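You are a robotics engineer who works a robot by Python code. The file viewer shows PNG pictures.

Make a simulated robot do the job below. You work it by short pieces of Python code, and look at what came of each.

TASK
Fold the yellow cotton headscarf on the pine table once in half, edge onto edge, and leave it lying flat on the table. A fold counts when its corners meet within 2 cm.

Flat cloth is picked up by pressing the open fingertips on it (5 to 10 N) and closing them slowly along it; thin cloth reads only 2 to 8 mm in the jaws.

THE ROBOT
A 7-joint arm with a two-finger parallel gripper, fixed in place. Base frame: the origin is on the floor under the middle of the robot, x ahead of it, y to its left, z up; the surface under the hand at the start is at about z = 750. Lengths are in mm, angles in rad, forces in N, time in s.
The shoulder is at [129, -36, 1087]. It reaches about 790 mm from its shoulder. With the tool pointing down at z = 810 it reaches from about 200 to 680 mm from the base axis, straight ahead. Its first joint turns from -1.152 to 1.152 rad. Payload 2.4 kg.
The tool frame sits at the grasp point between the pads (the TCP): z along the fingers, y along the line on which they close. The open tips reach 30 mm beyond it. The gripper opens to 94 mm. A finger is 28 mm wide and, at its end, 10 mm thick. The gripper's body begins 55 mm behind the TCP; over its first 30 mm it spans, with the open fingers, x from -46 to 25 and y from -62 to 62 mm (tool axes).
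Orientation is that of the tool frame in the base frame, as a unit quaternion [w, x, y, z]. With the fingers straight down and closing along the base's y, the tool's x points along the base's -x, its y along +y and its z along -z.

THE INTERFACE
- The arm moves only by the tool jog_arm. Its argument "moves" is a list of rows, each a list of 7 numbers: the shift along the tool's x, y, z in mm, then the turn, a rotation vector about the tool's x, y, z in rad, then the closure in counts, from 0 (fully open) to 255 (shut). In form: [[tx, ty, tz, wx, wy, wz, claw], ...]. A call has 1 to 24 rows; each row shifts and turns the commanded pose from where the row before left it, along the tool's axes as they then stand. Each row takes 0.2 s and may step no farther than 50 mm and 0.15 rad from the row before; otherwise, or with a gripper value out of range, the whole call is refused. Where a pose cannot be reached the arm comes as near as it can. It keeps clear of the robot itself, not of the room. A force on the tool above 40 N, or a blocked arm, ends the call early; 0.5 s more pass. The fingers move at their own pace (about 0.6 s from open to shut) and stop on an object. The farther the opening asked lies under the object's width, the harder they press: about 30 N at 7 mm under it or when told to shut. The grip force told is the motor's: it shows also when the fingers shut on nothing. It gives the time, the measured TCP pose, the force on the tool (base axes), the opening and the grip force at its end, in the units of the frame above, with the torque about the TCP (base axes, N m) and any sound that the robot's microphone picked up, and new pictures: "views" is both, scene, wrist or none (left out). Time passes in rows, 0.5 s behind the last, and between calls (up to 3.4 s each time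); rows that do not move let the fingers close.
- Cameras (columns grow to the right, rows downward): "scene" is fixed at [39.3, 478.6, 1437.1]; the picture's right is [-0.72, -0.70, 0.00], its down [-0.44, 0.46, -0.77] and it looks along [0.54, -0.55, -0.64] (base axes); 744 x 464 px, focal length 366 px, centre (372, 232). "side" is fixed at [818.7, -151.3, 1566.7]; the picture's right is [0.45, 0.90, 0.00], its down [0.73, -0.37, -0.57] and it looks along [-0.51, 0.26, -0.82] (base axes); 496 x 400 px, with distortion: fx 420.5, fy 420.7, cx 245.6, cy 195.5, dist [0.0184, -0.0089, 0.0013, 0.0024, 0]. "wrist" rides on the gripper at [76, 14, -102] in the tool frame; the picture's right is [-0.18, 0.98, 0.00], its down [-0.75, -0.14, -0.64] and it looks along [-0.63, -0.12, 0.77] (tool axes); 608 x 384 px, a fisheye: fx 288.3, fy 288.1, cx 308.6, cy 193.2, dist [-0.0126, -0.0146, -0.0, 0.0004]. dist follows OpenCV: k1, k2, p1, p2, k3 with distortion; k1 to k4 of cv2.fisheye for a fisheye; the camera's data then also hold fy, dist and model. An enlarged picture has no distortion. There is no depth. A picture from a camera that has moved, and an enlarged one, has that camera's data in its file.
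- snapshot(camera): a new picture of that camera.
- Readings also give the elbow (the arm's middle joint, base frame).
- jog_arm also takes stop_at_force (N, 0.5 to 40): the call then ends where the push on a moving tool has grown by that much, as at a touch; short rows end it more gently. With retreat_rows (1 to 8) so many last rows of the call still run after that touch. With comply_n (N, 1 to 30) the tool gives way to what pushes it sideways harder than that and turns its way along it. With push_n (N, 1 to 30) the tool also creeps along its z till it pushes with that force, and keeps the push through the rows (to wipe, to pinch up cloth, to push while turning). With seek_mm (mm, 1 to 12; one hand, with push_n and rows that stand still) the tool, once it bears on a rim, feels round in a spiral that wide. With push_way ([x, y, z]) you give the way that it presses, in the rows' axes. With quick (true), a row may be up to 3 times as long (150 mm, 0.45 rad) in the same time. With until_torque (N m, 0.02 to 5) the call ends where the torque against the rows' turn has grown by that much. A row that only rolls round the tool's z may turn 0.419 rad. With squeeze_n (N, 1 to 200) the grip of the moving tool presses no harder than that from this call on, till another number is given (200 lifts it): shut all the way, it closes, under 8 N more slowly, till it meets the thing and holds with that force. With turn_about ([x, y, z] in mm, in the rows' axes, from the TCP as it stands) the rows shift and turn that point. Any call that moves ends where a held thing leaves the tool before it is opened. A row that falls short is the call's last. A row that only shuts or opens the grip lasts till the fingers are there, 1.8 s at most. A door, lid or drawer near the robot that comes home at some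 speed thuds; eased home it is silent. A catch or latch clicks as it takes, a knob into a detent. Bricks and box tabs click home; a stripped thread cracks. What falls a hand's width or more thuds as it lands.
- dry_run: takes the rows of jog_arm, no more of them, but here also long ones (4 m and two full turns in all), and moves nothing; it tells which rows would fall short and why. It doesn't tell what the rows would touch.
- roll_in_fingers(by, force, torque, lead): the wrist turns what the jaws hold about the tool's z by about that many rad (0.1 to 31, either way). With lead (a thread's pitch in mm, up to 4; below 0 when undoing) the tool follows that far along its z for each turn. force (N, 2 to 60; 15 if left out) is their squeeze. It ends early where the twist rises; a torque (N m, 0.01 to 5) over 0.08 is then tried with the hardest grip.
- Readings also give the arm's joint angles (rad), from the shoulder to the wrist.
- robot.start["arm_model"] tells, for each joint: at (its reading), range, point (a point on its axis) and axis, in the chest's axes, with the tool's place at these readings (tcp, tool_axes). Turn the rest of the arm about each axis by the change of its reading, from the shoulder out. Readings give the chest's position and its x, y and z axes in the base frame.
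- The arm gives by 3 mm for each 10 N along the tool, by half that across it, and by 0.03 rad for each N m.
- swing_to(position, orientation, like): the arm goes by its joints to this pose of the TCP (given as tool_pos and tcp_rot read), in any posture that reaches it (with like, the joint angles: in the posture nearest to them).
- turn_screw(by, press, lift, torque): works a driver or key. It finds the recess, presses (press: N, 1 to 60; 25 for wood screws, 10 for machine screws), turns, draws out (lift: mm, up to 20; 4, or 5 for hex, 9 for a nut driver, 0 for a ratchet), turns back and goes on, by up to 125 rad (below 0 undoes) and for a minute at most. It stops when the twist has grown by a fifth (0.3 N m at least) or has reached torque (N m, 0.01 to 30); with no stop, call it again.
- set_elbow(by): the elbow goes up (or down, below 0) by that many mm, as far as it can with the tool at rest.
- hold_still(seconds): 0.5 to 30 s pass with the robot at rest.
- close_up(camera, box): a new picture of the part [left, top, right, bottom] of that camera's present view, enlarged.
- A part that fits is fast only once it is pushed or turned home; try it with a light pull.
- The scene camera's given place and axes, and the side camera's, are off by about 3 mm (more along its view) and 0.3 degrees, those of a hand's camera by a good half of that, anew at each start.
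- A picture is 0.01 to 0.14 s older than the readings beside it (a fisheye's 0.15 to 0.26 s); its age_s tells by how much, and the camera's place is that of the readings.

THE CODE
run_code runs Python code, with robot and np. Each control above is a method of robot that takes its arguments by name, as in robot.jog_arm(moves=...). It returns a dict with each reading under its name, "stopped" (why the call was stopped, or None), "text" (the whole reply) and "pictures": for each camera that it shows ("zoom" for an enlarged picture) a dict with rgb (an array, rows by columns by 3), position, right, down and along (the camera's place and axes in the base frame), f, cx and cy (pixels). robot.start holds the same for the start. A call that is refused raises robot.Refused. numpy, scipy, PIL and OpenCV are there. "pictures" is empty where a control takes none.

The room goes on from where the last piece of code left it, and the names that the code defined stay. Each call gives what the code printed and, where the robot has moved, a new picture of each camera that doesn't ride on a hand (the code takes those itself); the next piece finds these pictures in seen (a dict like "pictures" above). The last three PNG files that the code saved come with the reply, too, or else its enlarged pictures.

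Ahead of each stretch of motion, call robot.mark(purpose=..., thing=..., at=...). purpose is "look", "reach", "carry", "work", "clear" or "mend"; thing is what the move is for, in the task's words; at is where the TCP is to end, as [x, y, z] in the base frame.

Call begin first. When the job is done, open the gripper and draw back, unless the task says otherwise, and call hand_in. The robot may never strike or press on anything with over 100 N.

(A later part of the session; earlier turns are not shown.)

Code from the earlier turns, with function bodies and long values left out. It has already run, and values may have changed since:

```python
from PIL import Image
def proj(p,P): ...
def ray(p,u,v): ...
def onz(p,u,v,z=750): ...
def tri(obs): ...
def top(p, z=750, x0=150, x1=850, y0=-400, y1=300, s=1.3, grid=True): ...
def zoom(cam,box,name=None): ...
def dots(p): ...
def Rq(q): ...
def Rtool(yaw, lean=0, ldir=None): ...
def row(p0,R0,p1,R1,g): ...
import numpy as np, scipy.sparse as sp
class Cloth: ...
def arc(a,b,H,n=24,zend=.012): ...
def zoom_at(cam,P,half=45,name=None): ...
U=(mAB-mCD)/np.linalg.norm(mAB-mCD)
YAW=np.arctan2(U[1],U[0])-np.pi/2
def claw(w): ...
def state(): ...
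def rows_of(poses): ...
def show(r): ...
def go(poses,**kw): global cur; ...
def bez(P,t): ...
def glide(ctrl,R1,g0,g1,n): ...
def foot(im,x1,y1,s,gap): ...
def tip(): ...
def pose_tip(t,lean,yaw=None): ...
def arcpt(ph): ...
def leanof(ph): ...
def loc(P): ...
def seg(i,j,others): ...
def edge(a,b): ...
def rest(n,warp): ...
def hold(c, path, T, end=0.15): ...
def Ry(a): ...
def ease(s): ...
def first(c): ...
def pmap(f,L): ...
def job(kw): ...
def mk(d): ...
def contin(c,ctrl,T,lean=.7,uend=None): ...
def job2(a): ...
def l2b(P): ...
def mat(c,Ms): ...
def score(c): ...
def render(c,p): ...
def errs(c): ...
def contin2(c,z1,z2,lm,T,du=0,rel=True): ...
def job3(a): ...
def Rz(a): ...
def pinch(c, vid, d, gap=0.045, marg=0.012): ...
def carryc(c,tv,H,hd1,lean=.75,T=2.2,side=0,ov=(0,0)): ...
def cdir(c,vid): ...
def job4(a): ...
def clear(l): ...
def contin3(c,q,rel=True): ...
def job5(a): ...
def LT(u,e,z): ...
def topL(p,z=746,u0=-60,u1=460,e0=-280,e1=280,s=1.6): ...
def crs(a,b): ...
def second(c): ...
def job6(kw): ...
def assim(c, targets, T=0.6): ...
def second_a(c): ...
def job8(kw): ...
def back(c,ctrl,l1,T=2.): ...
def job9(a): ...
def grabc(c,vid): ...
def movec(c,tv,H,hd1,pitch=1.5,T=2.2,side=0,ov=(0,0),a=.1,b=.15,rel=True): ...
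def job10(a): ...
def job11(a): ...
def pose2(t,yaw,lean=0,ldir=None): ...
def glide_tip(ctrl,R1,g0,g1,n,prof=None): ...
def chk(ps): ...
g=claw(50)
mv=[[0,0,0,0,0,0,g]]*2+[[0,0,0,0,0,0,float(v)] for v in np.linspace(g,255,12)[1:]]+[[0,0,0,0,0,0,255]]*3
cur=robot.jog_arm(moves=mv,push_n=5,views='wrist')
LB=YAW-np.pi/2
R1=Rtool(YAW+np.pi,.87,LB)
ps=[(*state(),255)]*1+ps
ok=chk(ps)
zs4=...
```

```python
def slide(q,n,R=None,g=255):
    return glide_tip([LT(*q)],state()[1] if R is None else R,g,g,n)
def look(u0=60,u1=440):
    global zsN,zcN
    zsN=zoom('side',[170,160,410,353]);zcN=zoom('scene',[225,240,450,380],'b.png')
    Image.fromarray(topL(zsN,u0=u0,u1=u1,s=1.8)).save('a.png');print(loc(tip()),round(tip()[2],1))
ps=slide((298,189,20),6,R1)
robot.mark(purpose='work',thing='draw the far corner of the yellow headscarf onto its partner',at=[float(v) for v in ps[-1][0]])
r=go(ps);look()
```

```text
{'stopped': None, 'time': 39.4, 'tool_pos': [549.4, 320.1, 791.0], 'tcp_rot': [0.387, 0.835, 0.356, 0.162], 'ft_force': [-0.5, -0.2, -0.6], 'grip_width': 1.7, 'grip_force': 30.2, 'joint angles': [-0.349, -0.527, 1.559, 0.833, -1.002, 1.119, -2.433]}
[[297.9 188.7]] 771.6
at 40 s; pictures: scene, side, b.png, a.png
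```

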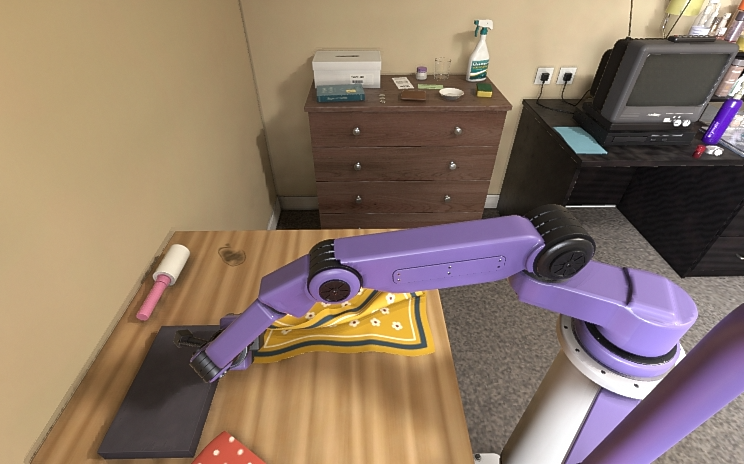

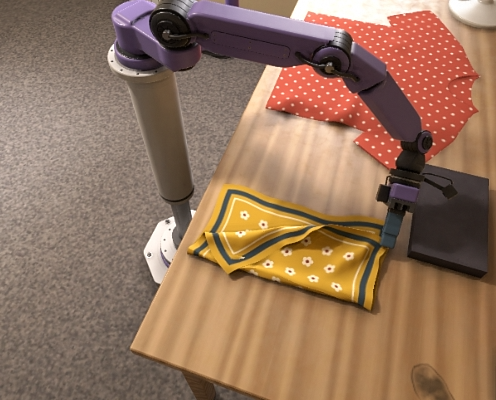

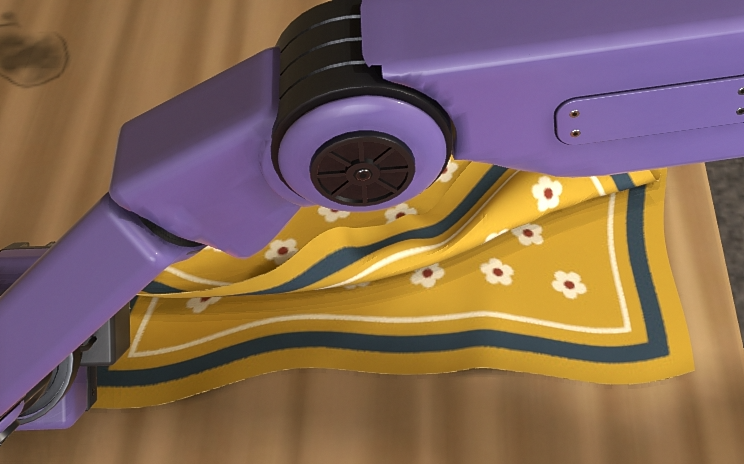

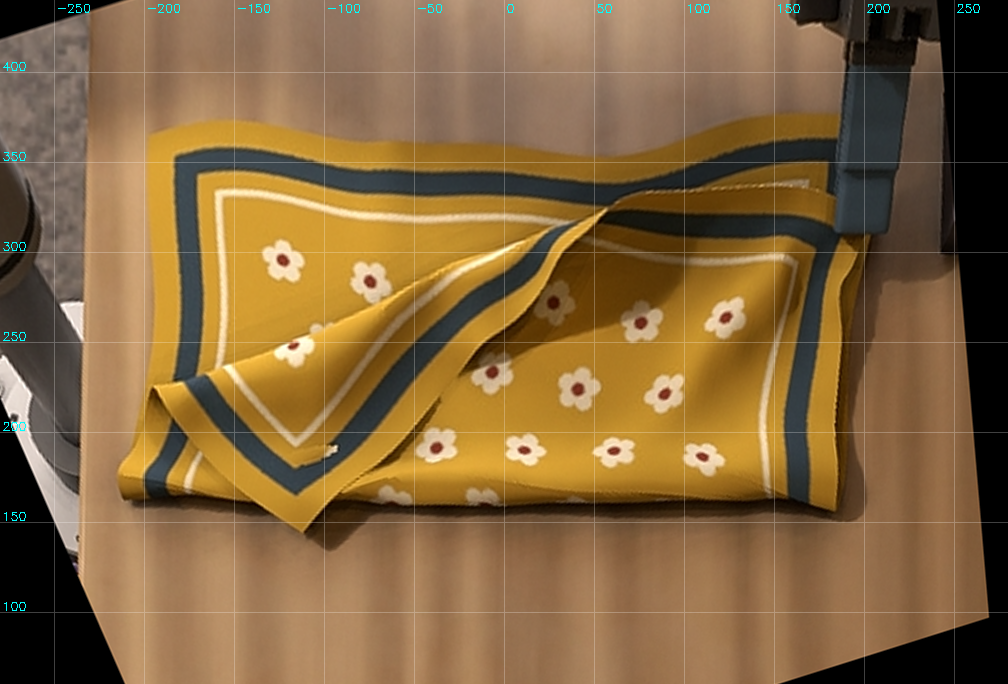

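```python
p,R=state();ax=R.apply([0,0,1])
ps=[(p,R,claw(16))]*3+[(p-ax*d+np.array([0,0,h]),R,claw(16)) for d,h in ((5,0),(14,1),(25,4),(36,12))]
t1=ps[-1][0]+R.apply([0,0,30])
n=16
def ori(yaw,lean,ld=None): return Rtool(yaw,lean,LB if ld is None else ld)
for i in range(1,n+1):
    s=i/n;s2=np.sin(np.pi/2*s)*.55+.45*ease(s);sr=.5*s+.5*ease(s)
    t=bez([t1,LT(335,185,120),LT(230,40,120),LT(170,-40,110)],s2);Ri=ori(YAW+np.pi-sr*1.75,.87*(1-sr))
    ps.append((t-Ri.apply([0,0,30]),Ri,claw(16+20*s)))
ok=chk(ps)
for ln in (48,55,62):
    for hd in (0,-10):
        q=pose_tip(LT(150,-110,18),-np.radians(ln),YAW-np.radians(hd));print(ln,hd,robot.dry_run(moves=rows_of(ps[6::3]+[(q[0]+[0,0,50],q[1],100),(*q,100)]))['text'][:250])
if ok:
    robot.mark(purpose='clear',thing='far corner of the yellow headscarf',at=[float(v) for v in ps[-1][0]])
    r=go(ps,views='wrist');wA=r['pictures']['wrist'];Image.fromarray(wA['rgb']).save('w.png');look()
```

```text
31.4 0.156 every row is in reach
48 0 every row is in reach
48 -10 every row is in reach
55 0 every row is in reach
55 -10 every row is in reach
62 0 every row is in reach
62 -10 would fall short: row 8 (row 8: joint 6 at its end (1 is at the shoulder); short by 6.0 mm and 0.0 rad; no clear posture reaches the last pose from here; it does with the tool turned by [-0.14, -0.209, 0.0] rad about the base axes)
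at 40 s; pictures: scene, side
```

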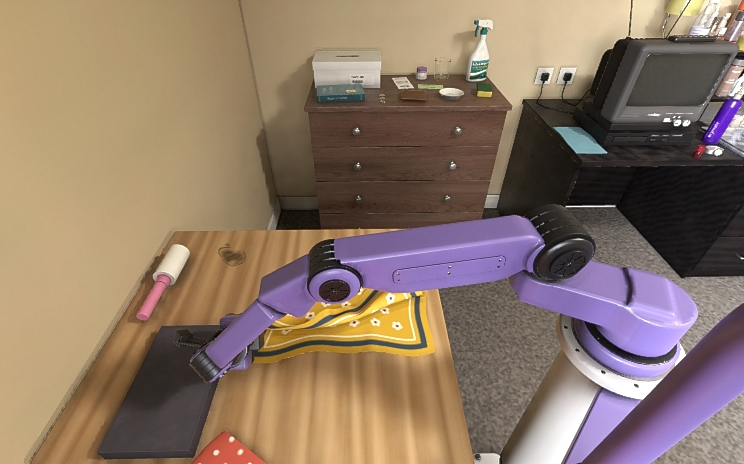

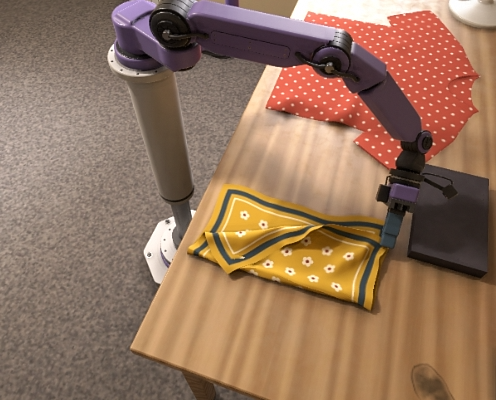

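```python
ps=ps[:7];n=17
for i in range(1,n+1):
    s=i/n;s2=np.sin(np.pi/2*s)*.55+.45*ease(s);sr=.6*s+.4*ease(s)
    t=bez([t1,LT(335,185,120),LT(230,40,120),LT(160,-45,100)],s2);Ri=ori(YAW+np.pi-sr*1.75,.87*(1-sr))
    ps.append((t-Ri.apply([0,0,30]),Ri,claw(16+20*s)))
if chk(ps):
    robot.mark(purpose='clear',thing='far corner of the yellow headscarf',at=[float(v) for v in ps[-1][0]])
    r=go(ps,views='wrist');wA=r['pictures']['wrist'];Image.fromarray(wA['rgb']).save('w.png');look()
```

```text
30.3 0.141 every row is in reach
{'stopped': None, 'time': 46.1, 'tool_pos': [502.9, 39.9, 878.4], 'tcp_rot': [-0.006, 0.889, -0.459, 0.0], 'ft_force': [-0.8, 0.4, 0.0], 'grip_width': 35.7, 'grip_force': 0.1, 'joint angles': [0.435, -0.681, 0.838, 1.777, 0.01, 0.522, -1.953]}
[[159.7 -44.8]] 848.4
at 46 s; pictures: scene, side, w.png, b.png, a.png
```

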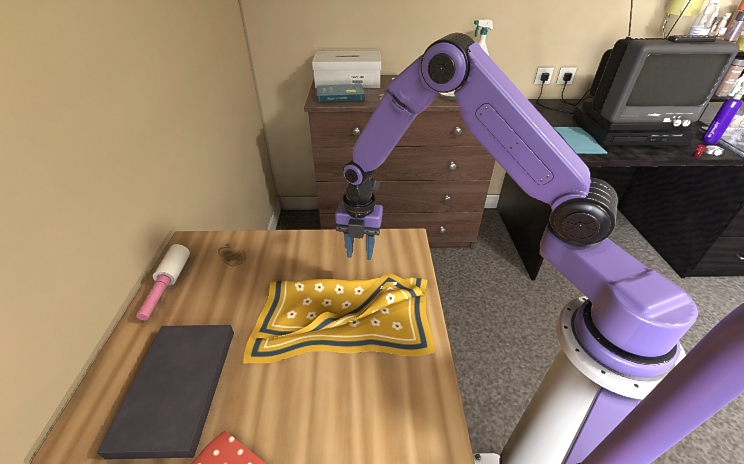

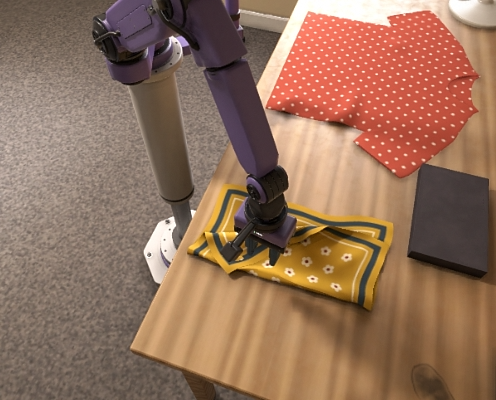

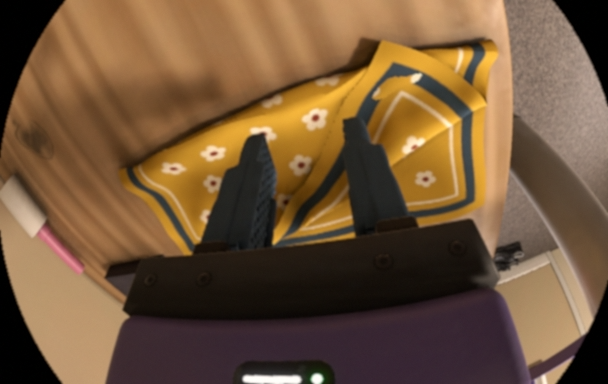

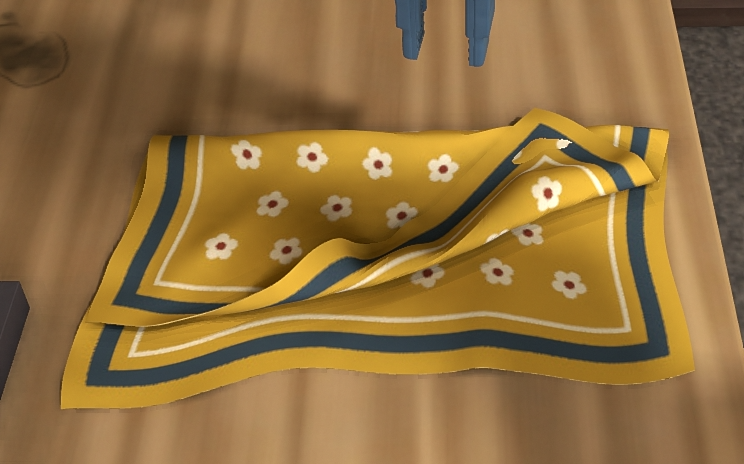

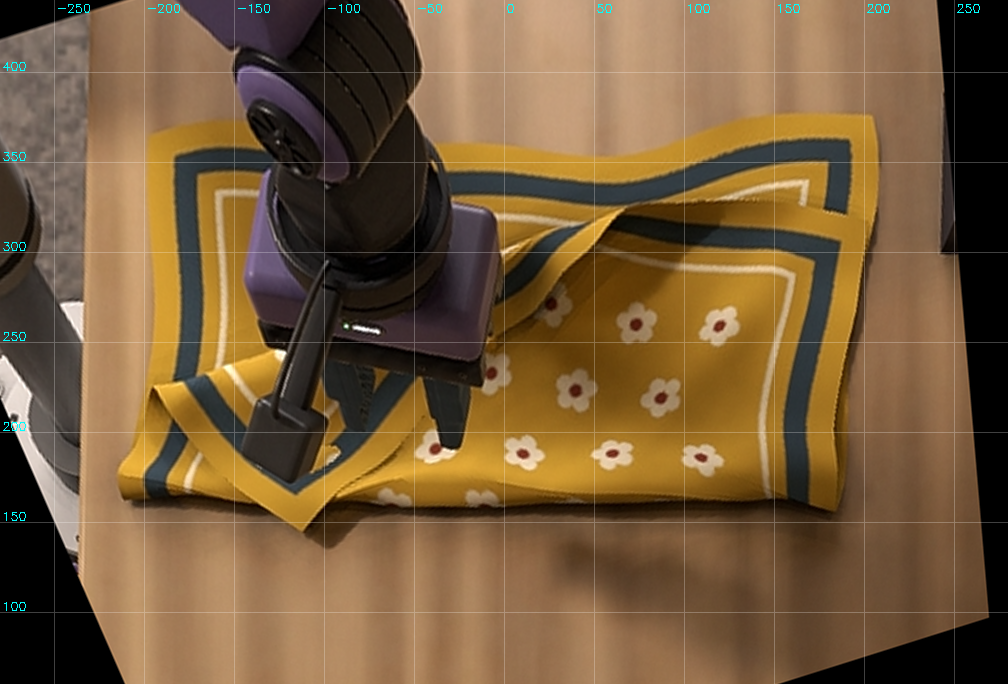

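```python
dw=zoom('wrist',[330,15,450,91],'a.png');ds_=zoom_at('side',LT(155,-110,10),42,'b.png');dc_=zoom_at('scene',LT(155,-110,10),32,'c.png')
```

```text
at 46 s; pictures: a.png, b.png, c.png
```

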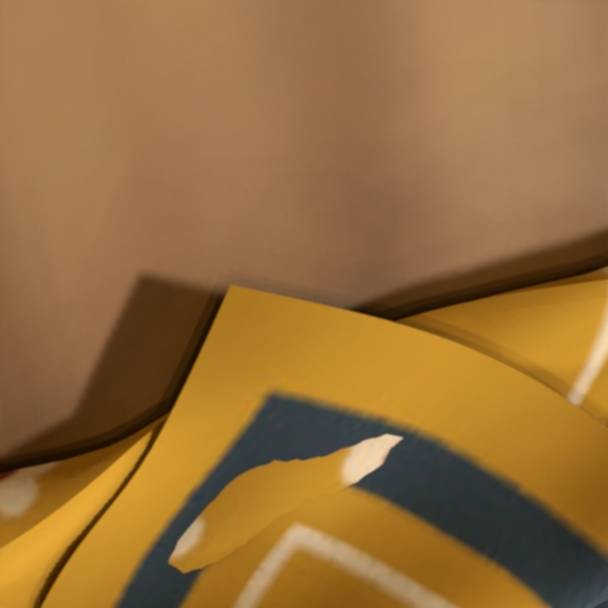

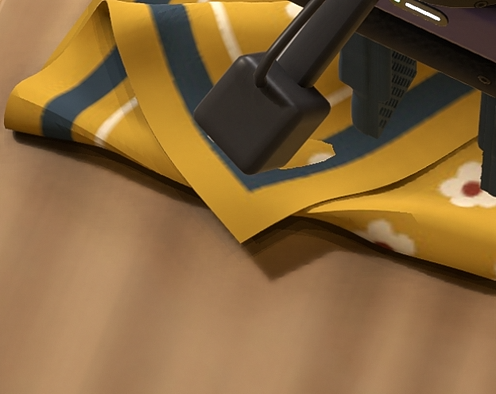

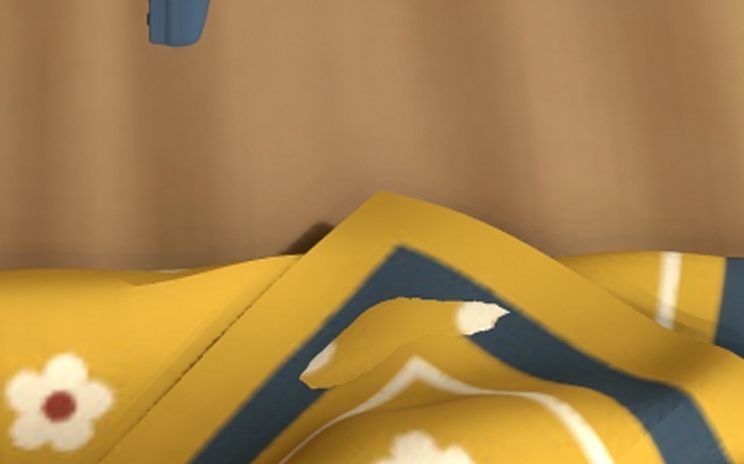

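```python
for nm,a,b,c in (('tip',(230,285),(241,243),(381,191)),('blue',(270,392),(249,190),(398,243)),('white',(297,524),None,(414,354))):
    for lab,obs in (('w+sc',[(dw,*a),(dc_,*c)]),('si+sc',[(ds_,*b),(dc_,*c)] if b else None)):
        if obs: X,er=tri(obs);print(nm,lab,loc(X),round(X[2],1),np.round(er,1))
for zz in (752,757,762):
    print(zz,'roll',loc(np.array([onz(dw,*q,zz) for q in ((160,418),(395,321),(500,292))])).tolist(),'tip',loc(onz(dw,230,285,zz+6)))
# rail ends in the tool frame
p,R=state()
for q in ((137,257),(476,219),(124,310),(499,287)):
    d=R.inv().apply(ray(wA,*q));o=R.inv().apply(wA['position']-p);print(q,[(o+d*(x-o[0])/d[0]).round() for x in (25,)],(o+d*(-55-o[2])/d[2]).round())
```

```text
tip w+sc [[ 139.4 -110.7]] 758.6 [0.8 0.8]
tip si+sc [[ 139.1 -110.4]] 758.3 [1.2 1.2]
blue w+sc [[ 158.4 -113.4]] 761.9 [0.5 0.5]
blue si+sc [[ 158.1 -113.2]] 761.6 [0.7 0.7]
white w+sc [[ 186.5 -115.2]] 757.3 [0.4 0.4]
752 roll [[158.5, -94.0], [157.8, -138.3], [159.9, -156.5]] tip [[ 139.6 -109.9]]
757 roll [[157.0, -93.5], [156.3, -136.8], [158.3, -154.7]] tip [[ 138.4 -109.1]]
762 roll [[155.4, -93.0], [154.7, -135.4], [156.7, -152.8]] tip [[ 137.3 -108.2]]
(137, 257) [array([ 25., -48., -58.])] [ 21. -53. -55.]
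(476, 219) [array([ 25.,  44., -59.])] [ 20.  47. -55.]
(124, 310) [array([ 25., -45., -76.])] [-17. -93. -55.]
(499, 287) [array([ 25.,  42., -79.])] [-26.  71. -55.]
at 46 s; pictures: none, as the robot has not moved
```

```python
RD=Rtool(YAW,-np.radians(57),LB)
def by_lower(u,e,z,w,R=RD):
    t=LT(u,e,z)+R.apply([0,w/2,0]);return t-R.apply([0,0,30]),R,claw(w) if w>0 else 255
hp=by_lower(127,-108.5,11,26);ht=hp[0]+RD.apply([0,0,30]);print(loc(ht),ht[2])
ps=glide_tip([LT(105,-108,95),ht+np.r_[-U*22,25],ht],RD,claw(36),claw(26),17)
if chk(ps):
    robot.mark(purpose='reach',thing='near corner of the yellow headscarf',at=[float(v) for v in ps[-1][0]])
    r=go(ps,views='wrist');wB=r['pictures']['wrist'];Image.fromarray(wB['rgb']).save('w.png');dw2=zoom('wrist',[230,70,420,190],'a.png');b=zoom_at('scene',LT(150,-110,10),40,'b.png')
    p,R=state();le=tip()-R.apply([0,cur['grip_width']/2,0]);print(loc(le),le[2])
```

```text
[[ 134.1 -108.5]] 771.9027173832906
13.0 0.123 every row is in reach
{'stopped': None, 'time': 49.8, 'tool_pos': [494.7, -41.7, 790.0], 'tcp_rot': [-0.187, -0.344, 0.81, 0.437], 'ft_force': [-0.2, 0.2, 0.2], 'grip_width': 25.6, 'grip_force': 0.0, 'joint angles': [0.305, -0.073, 1.681, 0.641, 0.442, 1.724, -1.185]}
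[[ 126.8 -109.6]] 762.8467865018483
at 50 s; pictures: scene, side, w.png, a.png, b.png
```

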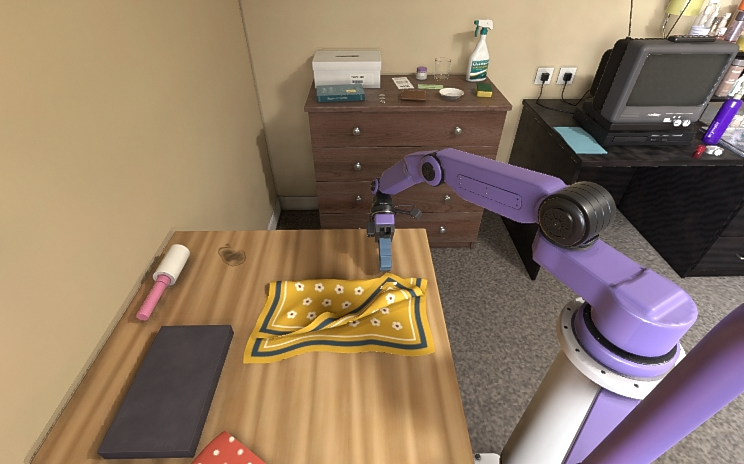

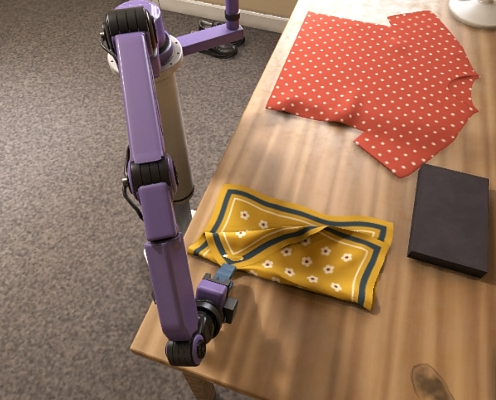

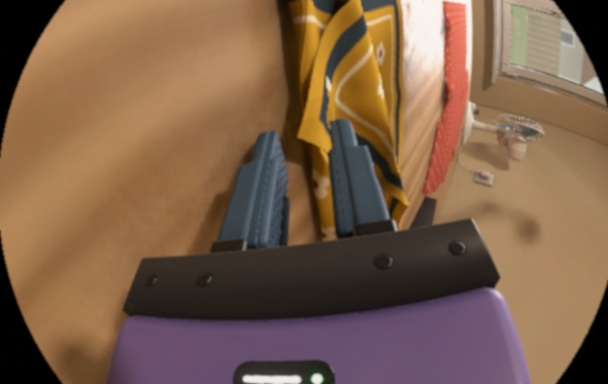

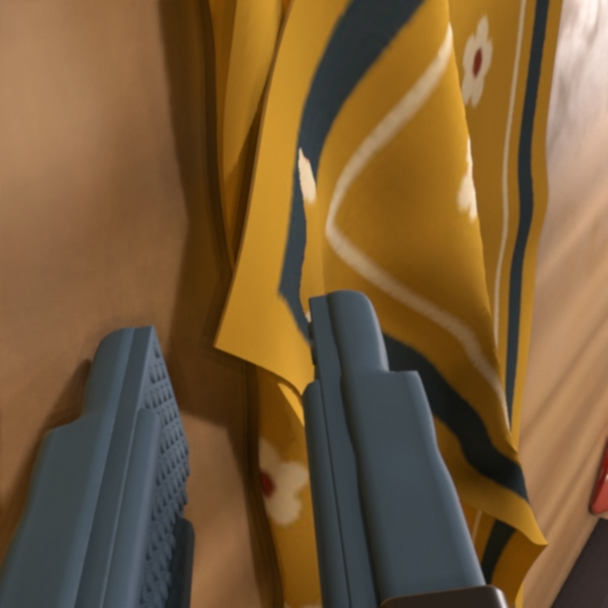

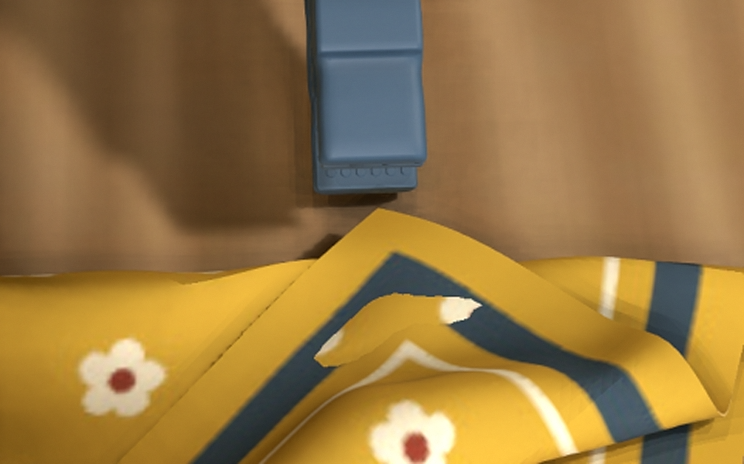

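```python
for nm,a,b_ in (('tip',(230,285),(215,346)),('blue',(270,392),(279,291)),('white',(297,524),(327,229))):
    X,er=tri([(dw,*a),(dw2,*b_)]);print(nm,loc(X),round(X[2],1),np.round(er,1))
# visible inner tip corners of the fingers in the tool frame (near side, x=+14)
p,R=state()
for q in ((153,326),(308,297)):
    d=R.inv().apply(ray(dw2,*q));o=R.inv().apply(dw2['position']-p);print([(o+d*(x-o[0])/d[0]).round(1) for x in (11,14)])
```

```text
tip [[ 138.7 -109.3]] 761.1 [0.2 0.2]
blue [[ 157.2 -112.2]] 765.1 [0.2 0.2]
white [[ 184.2 -113.6]] 761.6 [0.4 0.4]
[array([ 11. , -16.4,  30.3]), array([ 14. , -15. ,  24.1])]
[array([11. , 11.4, 31.1]), array([14. , 11.4, 24.9])]
at 50 s; pictures: none, as the robot has not moved
```

```python
ps=[by_lower(u,-109,zv,26) for u,zv in ((129,10),(130.5,8.5),(132,7),(133,5.5),(134,4))]
r=go(ps,stop_at_force=1.5,views='wrist');dw3=zoom('wrist',[230,70,420,190],'a.png')
p,R=state();le=tip()-R.apply([0,cur['grip_width']/2,0]);print(loc(le),le[2])
```

```text
{'stopped': "stopped in row 3: the force on the tool changed by as much as was asked; the commanded pose now lies on the row's line, as far along as the tool got", 'time': 50.9, 'tool_pos': [494.7, -39.9, 786.0], 'tcp_rot': [-0.186, -0.345, 0.809, 0.437], 'ft_force': [-1.0, -0.8, 0.4], 'grip_width': 25.6, 'grip_force': 0.0, 'joint angles': [0.304, -0.075, 1.684, 0.646, 0.443, 1.716, -1.189]}
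[[ 128.1 -108.2]] 758.8433446671959
at 51 s; pictures: scene, side, a.png
```

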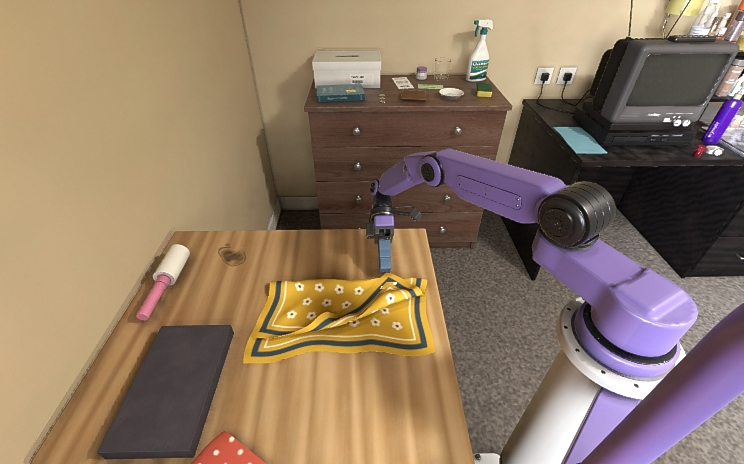

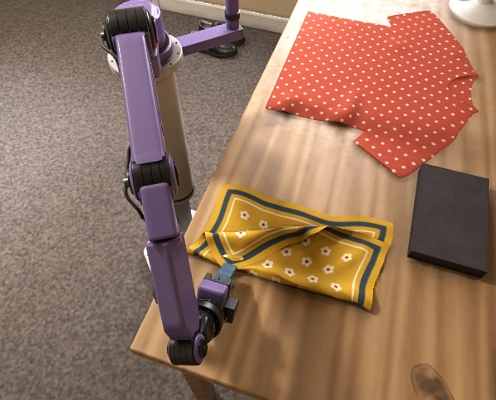

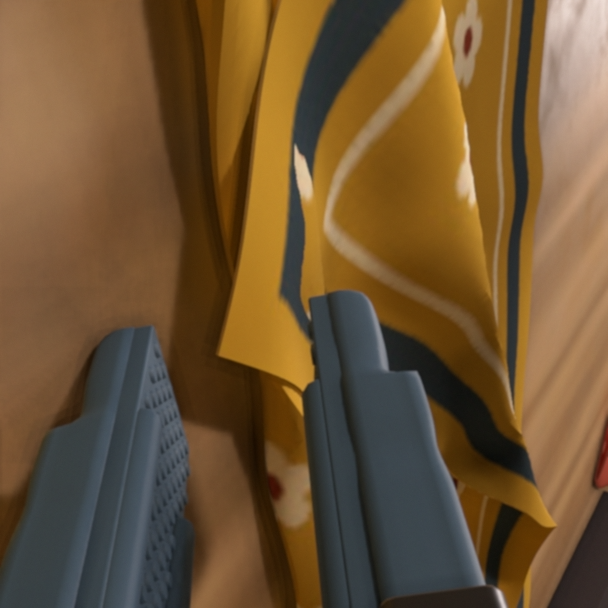

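```python
g=claw(26);p,R=state();dv=R.inv().apply(np.r_[U,0])
cur=robot.jog_arm(moves=[[*map(float,dv*d),0,0,0,g] for d in (3,4,4,3,2)],views='wrist');show(cur)
dw3=zoom('wrist',[230,70,420,190],'a.png');b=zoom_at('scene',LT(150,-110,10),40,'b.png')
p,R=state();le=tip()-R.apply([0,cur['grip_width']/2,0]);print(loc(le),le[2])
```

```text
{'stopped': None, 'time': 52.4, 'tool_pos': [485.3, -30.5, 785.4], 'tcp_rot': [-0.187, -0.345, 0.808, 0.439], 'ft_force': [1.5, -2.2, 3.4], 'grip_width': 25.5, 'grip_force': 0.0, 'joint angles': [0.307, -0.093, 1.625, 0.792, 0.454, 1.635, -1.216]}
[[ 141.5 -108. ]] 758.372362864766
at 52 s; pictures: scene, side, a.png, b.png
```

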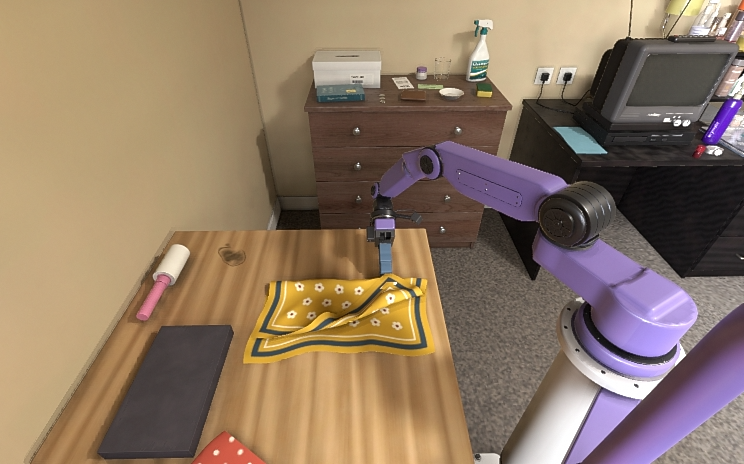

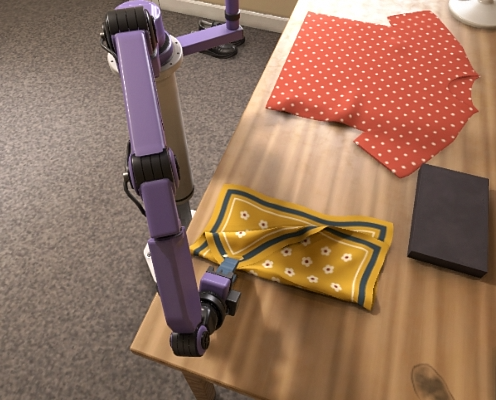

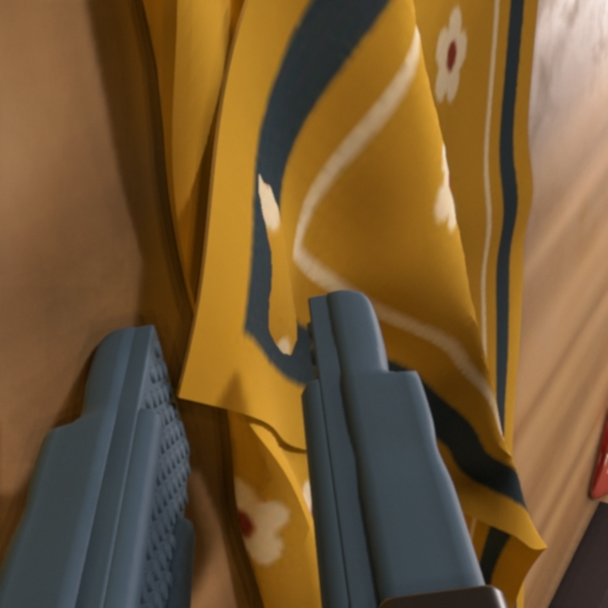

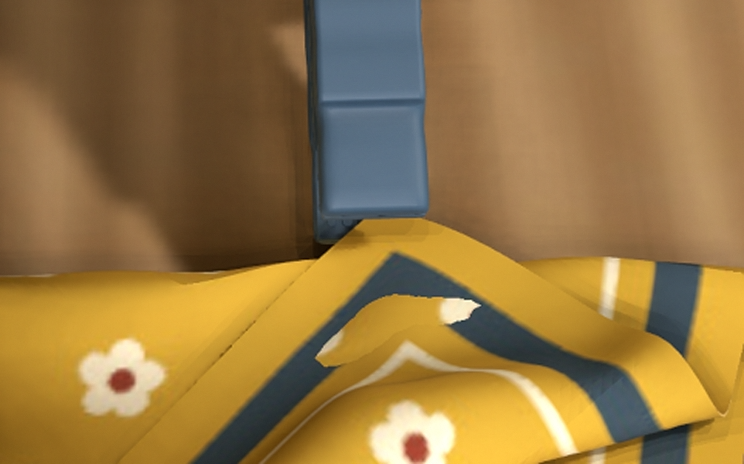

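```python
p,R=state();dz=R.inv().apply([0,0,1])
cur=robot.jog_arm(moves=[[*map(float,dv*a+dz*b),0,0,0,g] for a,b in ((2,.5),(1.5,2),(1.5,3),(2,2),(2,0),(1.5,-1))],views='wrist');show(cur)
dw3=zoom('wrist',[230,70,420,190],'a.png');b=zoom_at('scene',LT(150,-110,10),40,'b.png')
p,R=state();le=tip()-R.apply([0,cur['grip_width']/2,0]);print(loc(le),le[2])
```

```text
{'stopped': None, 'time': 53.9, 'tool_pos': [476.0, -20.6, 790.8], 'tcp_rot': [-0.187, -0.344, 0.808, 0.44], 'ft_force': [-0.6, -0.2, 0.5], 'grip_width': 25.6, 'grip_force': 0.1, 'joint angles': [0.307, -0.106, 1.566, 0.915, 0.464, 1.578, -1.237]}
[[ 155.1 -107.3]] 763.7667165115141
at 54 s; pictures: scene, side, a.png, b.png
```

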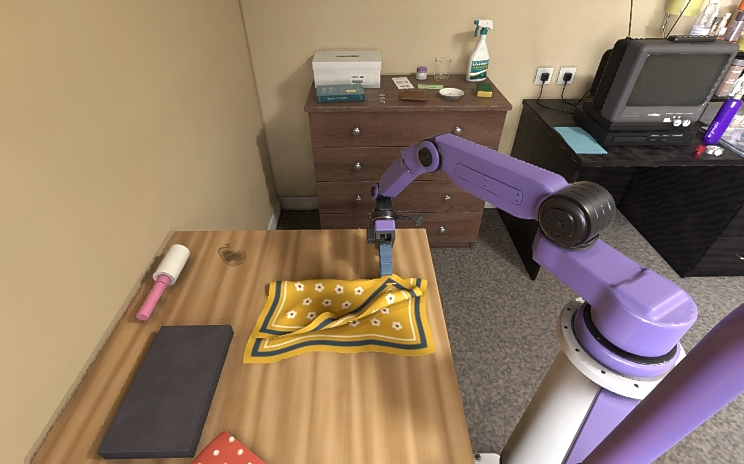

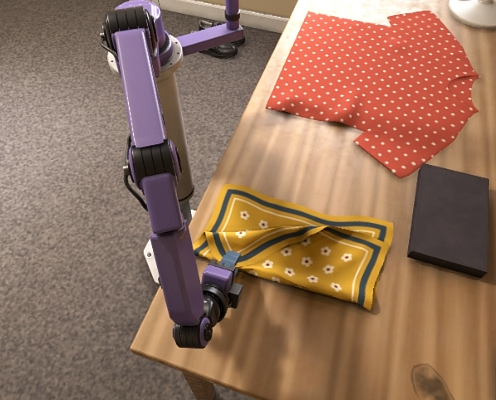

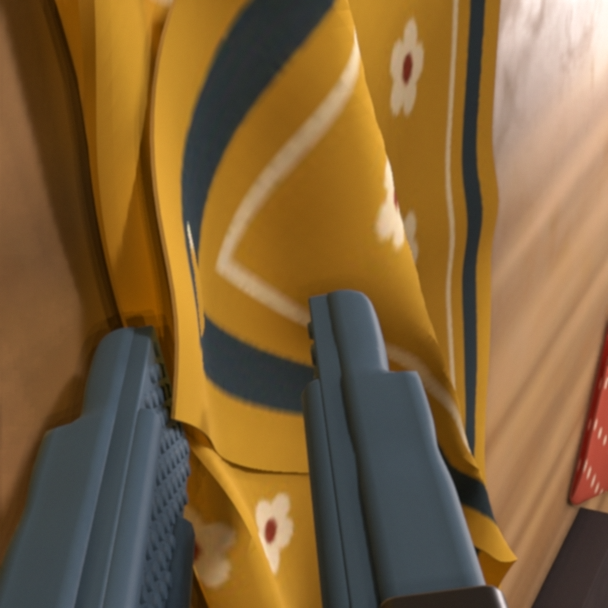

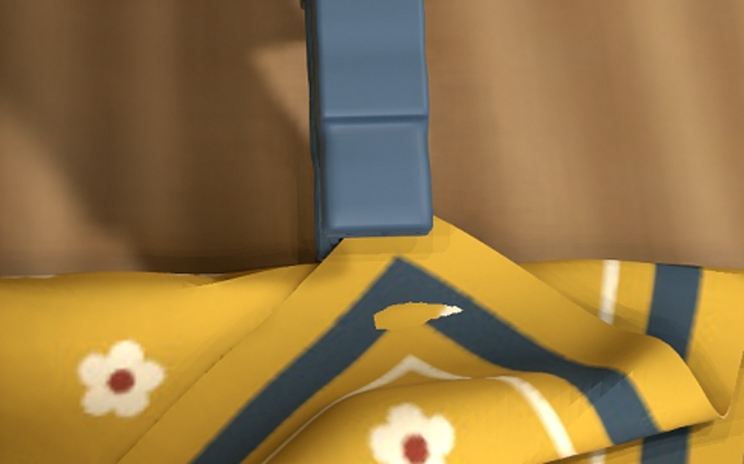

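```python
robot.mark(purpose='work',thing='grip the near corner of the yellow headscarf',at=[float(v) for v in state()[0]+state()[1].apply([0,-8,3])])
mv=[[0,-1.6,.6,0,0,0,float(v)] for v in np.linspace(g,255,6)[1:]]+[[0,0,0,0,0,0,255]]*3
cur=robot.jog_arm(moves=mv,views='wrist');show(cur)
dw3=zoom('wrist',[230,70,420,190],'a.png');b=zoom_at('scene',LT(150,-110,10),40,'b.png');print(loc(tip()),tip()[2])
```

```text
{'stopped': None, 'time': 55.6, 'tool_pos': [476.2, -21.2, 784.8], 'tcp_rot': [-0.187, -0.343, 0.808, 0.441], 'ft_force': [-0.2, 0.2, -0.5], 'grip_width': 1.6, 'grip_force': 30.1, 'joint angles': [0.305, -0.101, 1.595, 0.88, 0.466, 1.585, -1.234]}
[[ 161.5 -107.6]] 768.5675093978476
at 56 s; pictures: scene, side, a.png, b.png
```

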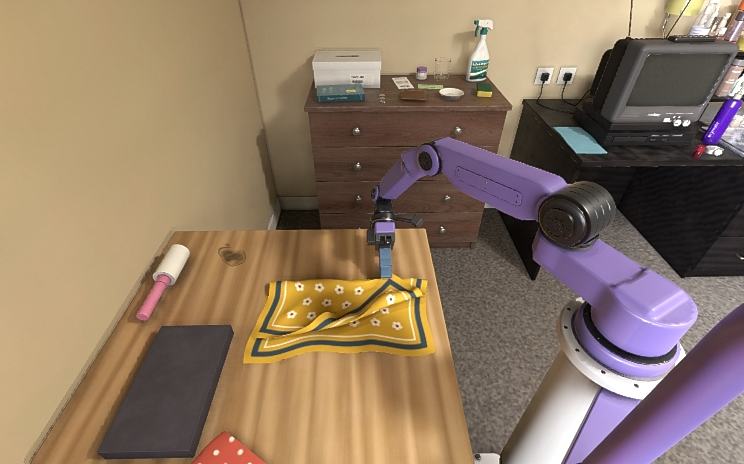

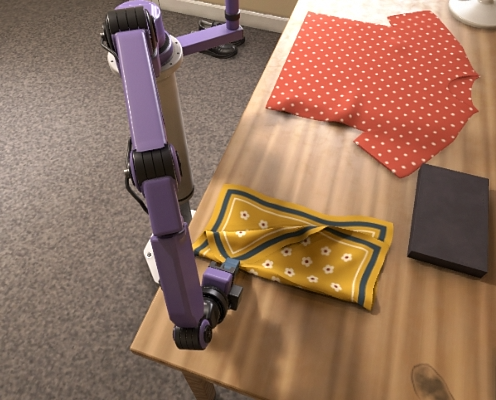

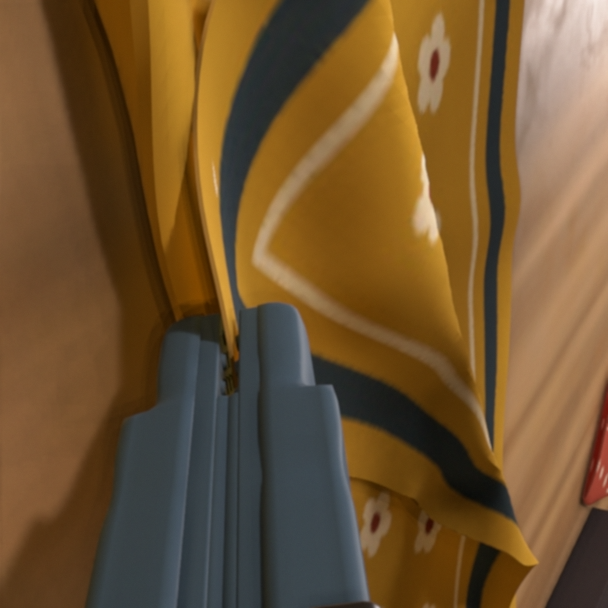

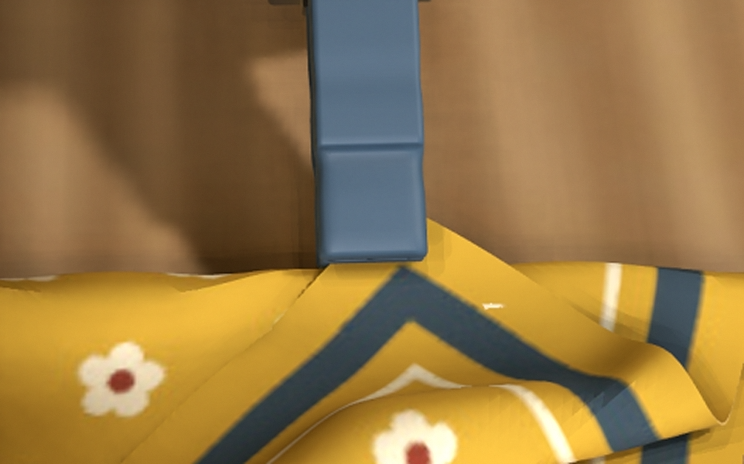

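```python
def flip_path(hd,ln,end,n=20):
    R1=Rtool(YAW+np.radians(hd),np.radians(ln),LB+np.radians(hd))
    return glide_tip([LT(165,-110,75),LT(270,-170,90),LT(*end)],R1,255,255,n),R1
for hd in (0,15,30,42):
    for ln in (35,50):
        ps,R1=flip_path(hd,ln,(296,-180,22))
        ex=[(LT(360,-182,18)-R1.apply([0,0,30]),R1,255),(LT(360,-182,25)-R1.apply([0,0,70]),R1,255)]
        print(hd,ln,robot.dry_run(moves=rows_of(ps+ex))['text'][:260])
```

```text
0 35 every row is in reach
0 50 every row is in reach
15 35 every row is in reach
15 50 every row is in reach
30 35 every row is in reach
30 50 every row is in reach
42 35 would fall short: row 13, 14, 15, 16, 17, 18, 19, 20, 21, 22 (row 13: joint 1 at its end (1 is at the shoulder); short by 5.0 mm and 0.035 rad; another posture of the arm reaches the last pose)
42 50 would fall short: row 12, 13, 14, 15, 16, 17, 18, 19, 20, 21, 22 (row 12: joint 1, 7 at its end (1 is at the shoulder); short by 11.0 mm and 0.07 rad; no clear posture reaches the last pose from here; it does with the tool turned by [-0.175, 0.0, -0.192] rad a
at 56 s; pictures: scene, side
```

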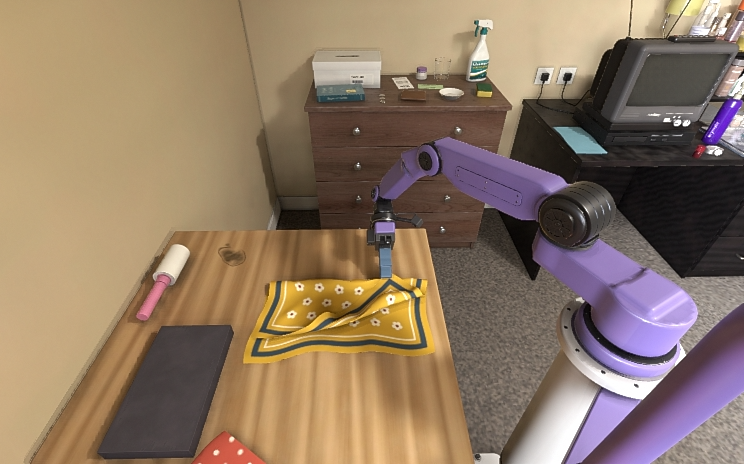

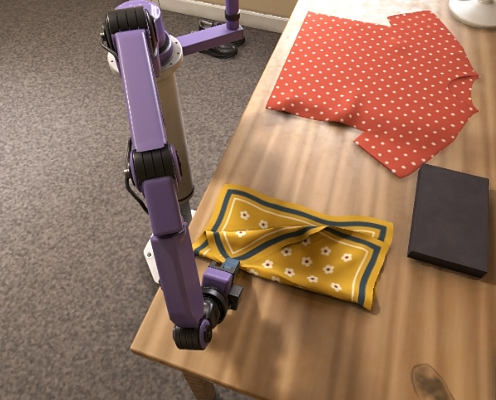

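```python
ps,RF=flip_path(18,45,(296,-180,22),n=18)
if chk(ps):
    robot.mark(purpose='work',thing='turn the near corner of the yellow headscarf over',at=[float(v) for v in ps[-1][0]])
    r=go(ps,views='wrist');Image.fromarray(r['pictures']['wrist']['rgb']).save('w.png');look()
```

```text
21.4 0.126 every row is in reach
{'stopped': None, 'time': 60.0, 'tool_pos': [291.3, 45.9, 790.8], 'tcp_rot': [0.2, -0.49, 0.783, -0.326], 'ft_force': [-0.2, 0.0, 0.1], 'grip_width': 1.6, 'grip_force': 30.5, 'joint angles': [0.737, -1.983, 1.232, 2.281, 1.339, -0.803, -1.056]}
[[ 295.7 -181.4]] 769.6
at 60 s; pictures: scene, side, w.png, b.png, a.png
```

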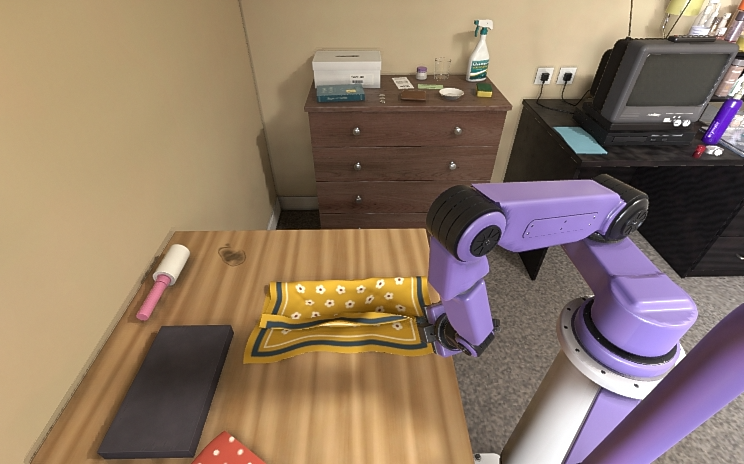

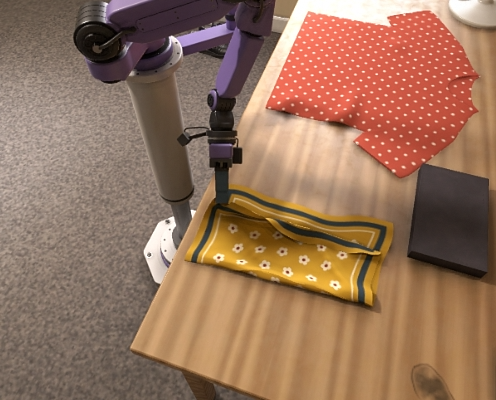

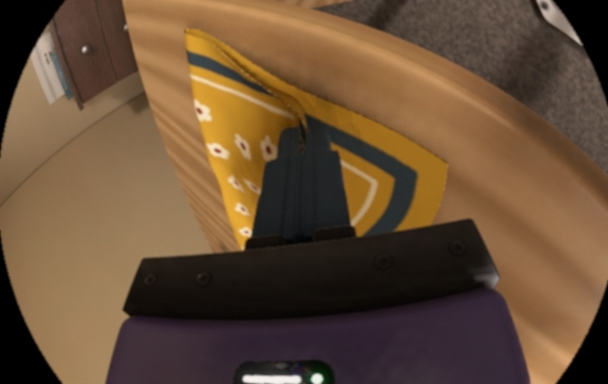

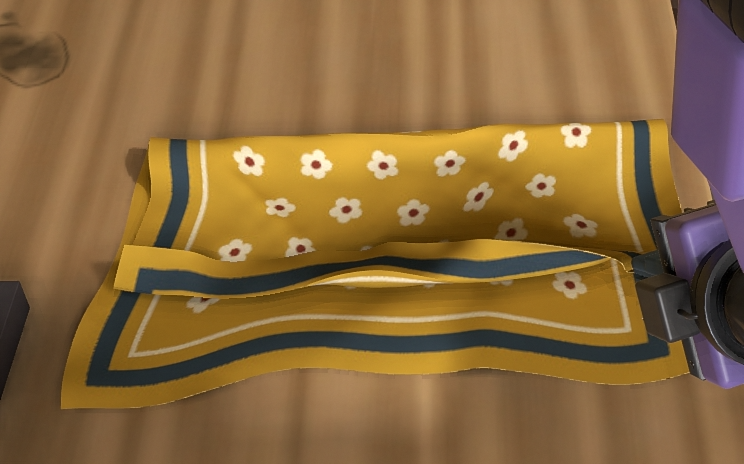

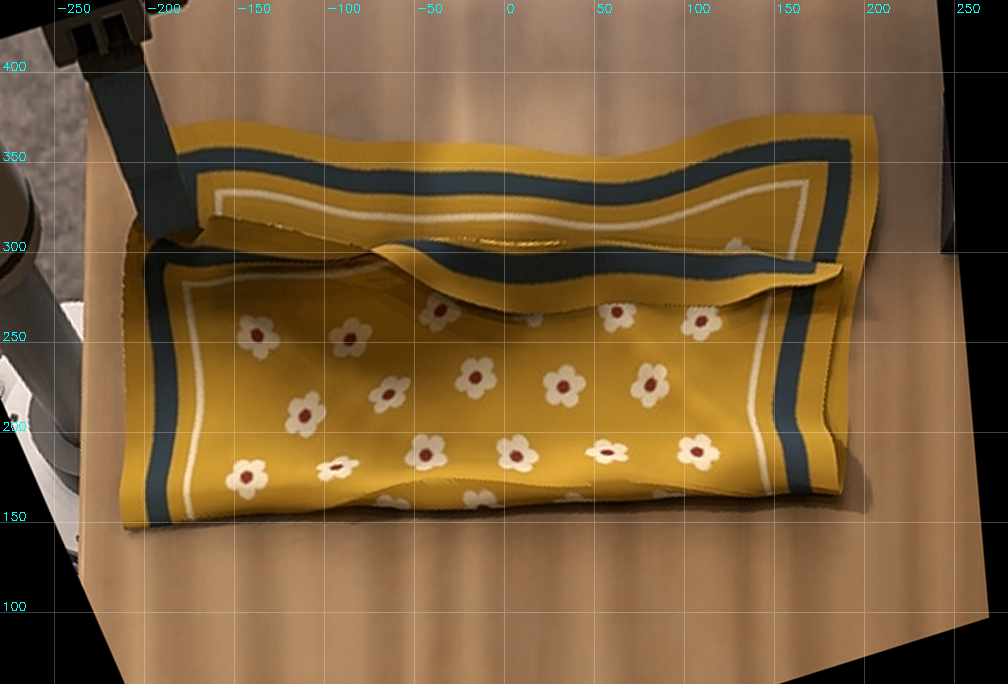

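```python
h1=zoom_at('side',LT(270,130,10),60,'a.png');h2=zoom_at('scene',LT(270,130,10),55,'b.png');h3=zoom_at('side',LT(270,-90,10),60,'c.png')
```

```text
at 60 s; pictures: a.png, b.png, c.png
```

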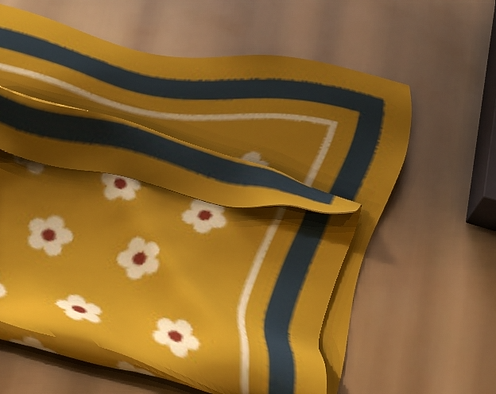

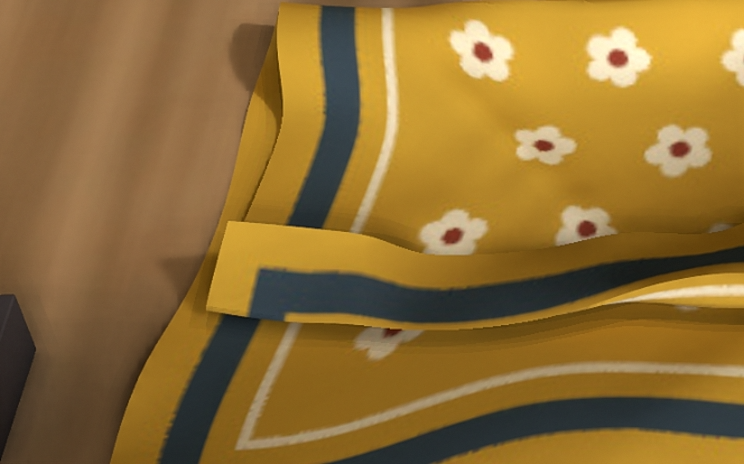

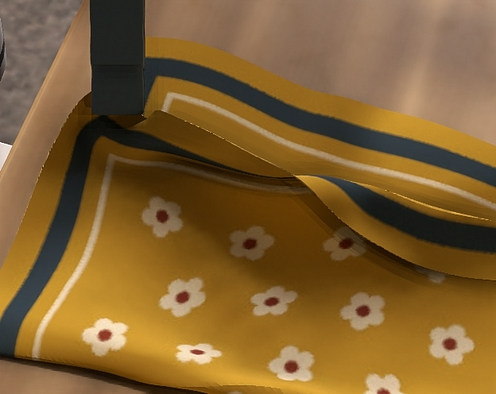

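```python
def RH(hd,ln): return Rtool(YAW+np.radians(hd),np.radians(ln),LB+np.radians(hd))
for hd,ln in ((30,58),(27,55),(24,55),(20,55)):
    ps=slide((338,-183,16),8,RH(hd,ln));R1=RH(hd,ln)
    ex=[(LT(360,-183,16)-R1.apply([0,0,30]),R1,255),(LT(360,-183,22)-R1.apply([0,0,60]),R1,255)]
    tx=robot.dry_run(moves=rows_of(ps+ex))['text'];print(hd,ln,tx[:200])
    if 'every row' in tx:break
if 'every row' in tx and chk(ps):
    robot.mark(purpose='work',thing='draw the near corner of the yellow headscarf onto its partner',at=[float(v) for v in ps[-1][0]])
    r=go(ps,views='wrist');Image.fromarray(r['pictures']['wrist']['rgb']).save('w.png');look()
```

```text
30 58 would fall short: row 10 (row 10: the arm would meet the robot's body; short by 21.0 mm and 0.0 rad; no clear posture reaches the last pose from here; it does with the tool turned by [-0.14, 0.035, -0
27 55 every row is in reach
8.5 0.037 every row is in reach
{'stopped': None, 'time': 62.1, 'tool_pos': [255.4, 71.8, 783.8], 'tcp_rot': [0.277, -0.528, 0.712, -0.372], 'ft_force': [0.0, -0.7, -1.5], 'grip_width': 1.6, 'grip_force': 29.6, 'joint angles': [0.346, -2.073, 1.426, 2.3, 1.55, -0.833, -0.833]}
[[ 337.8 -182.8]] 766.7
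at 62 s; pictures: scene, side, w.png, b.png, a.png
```

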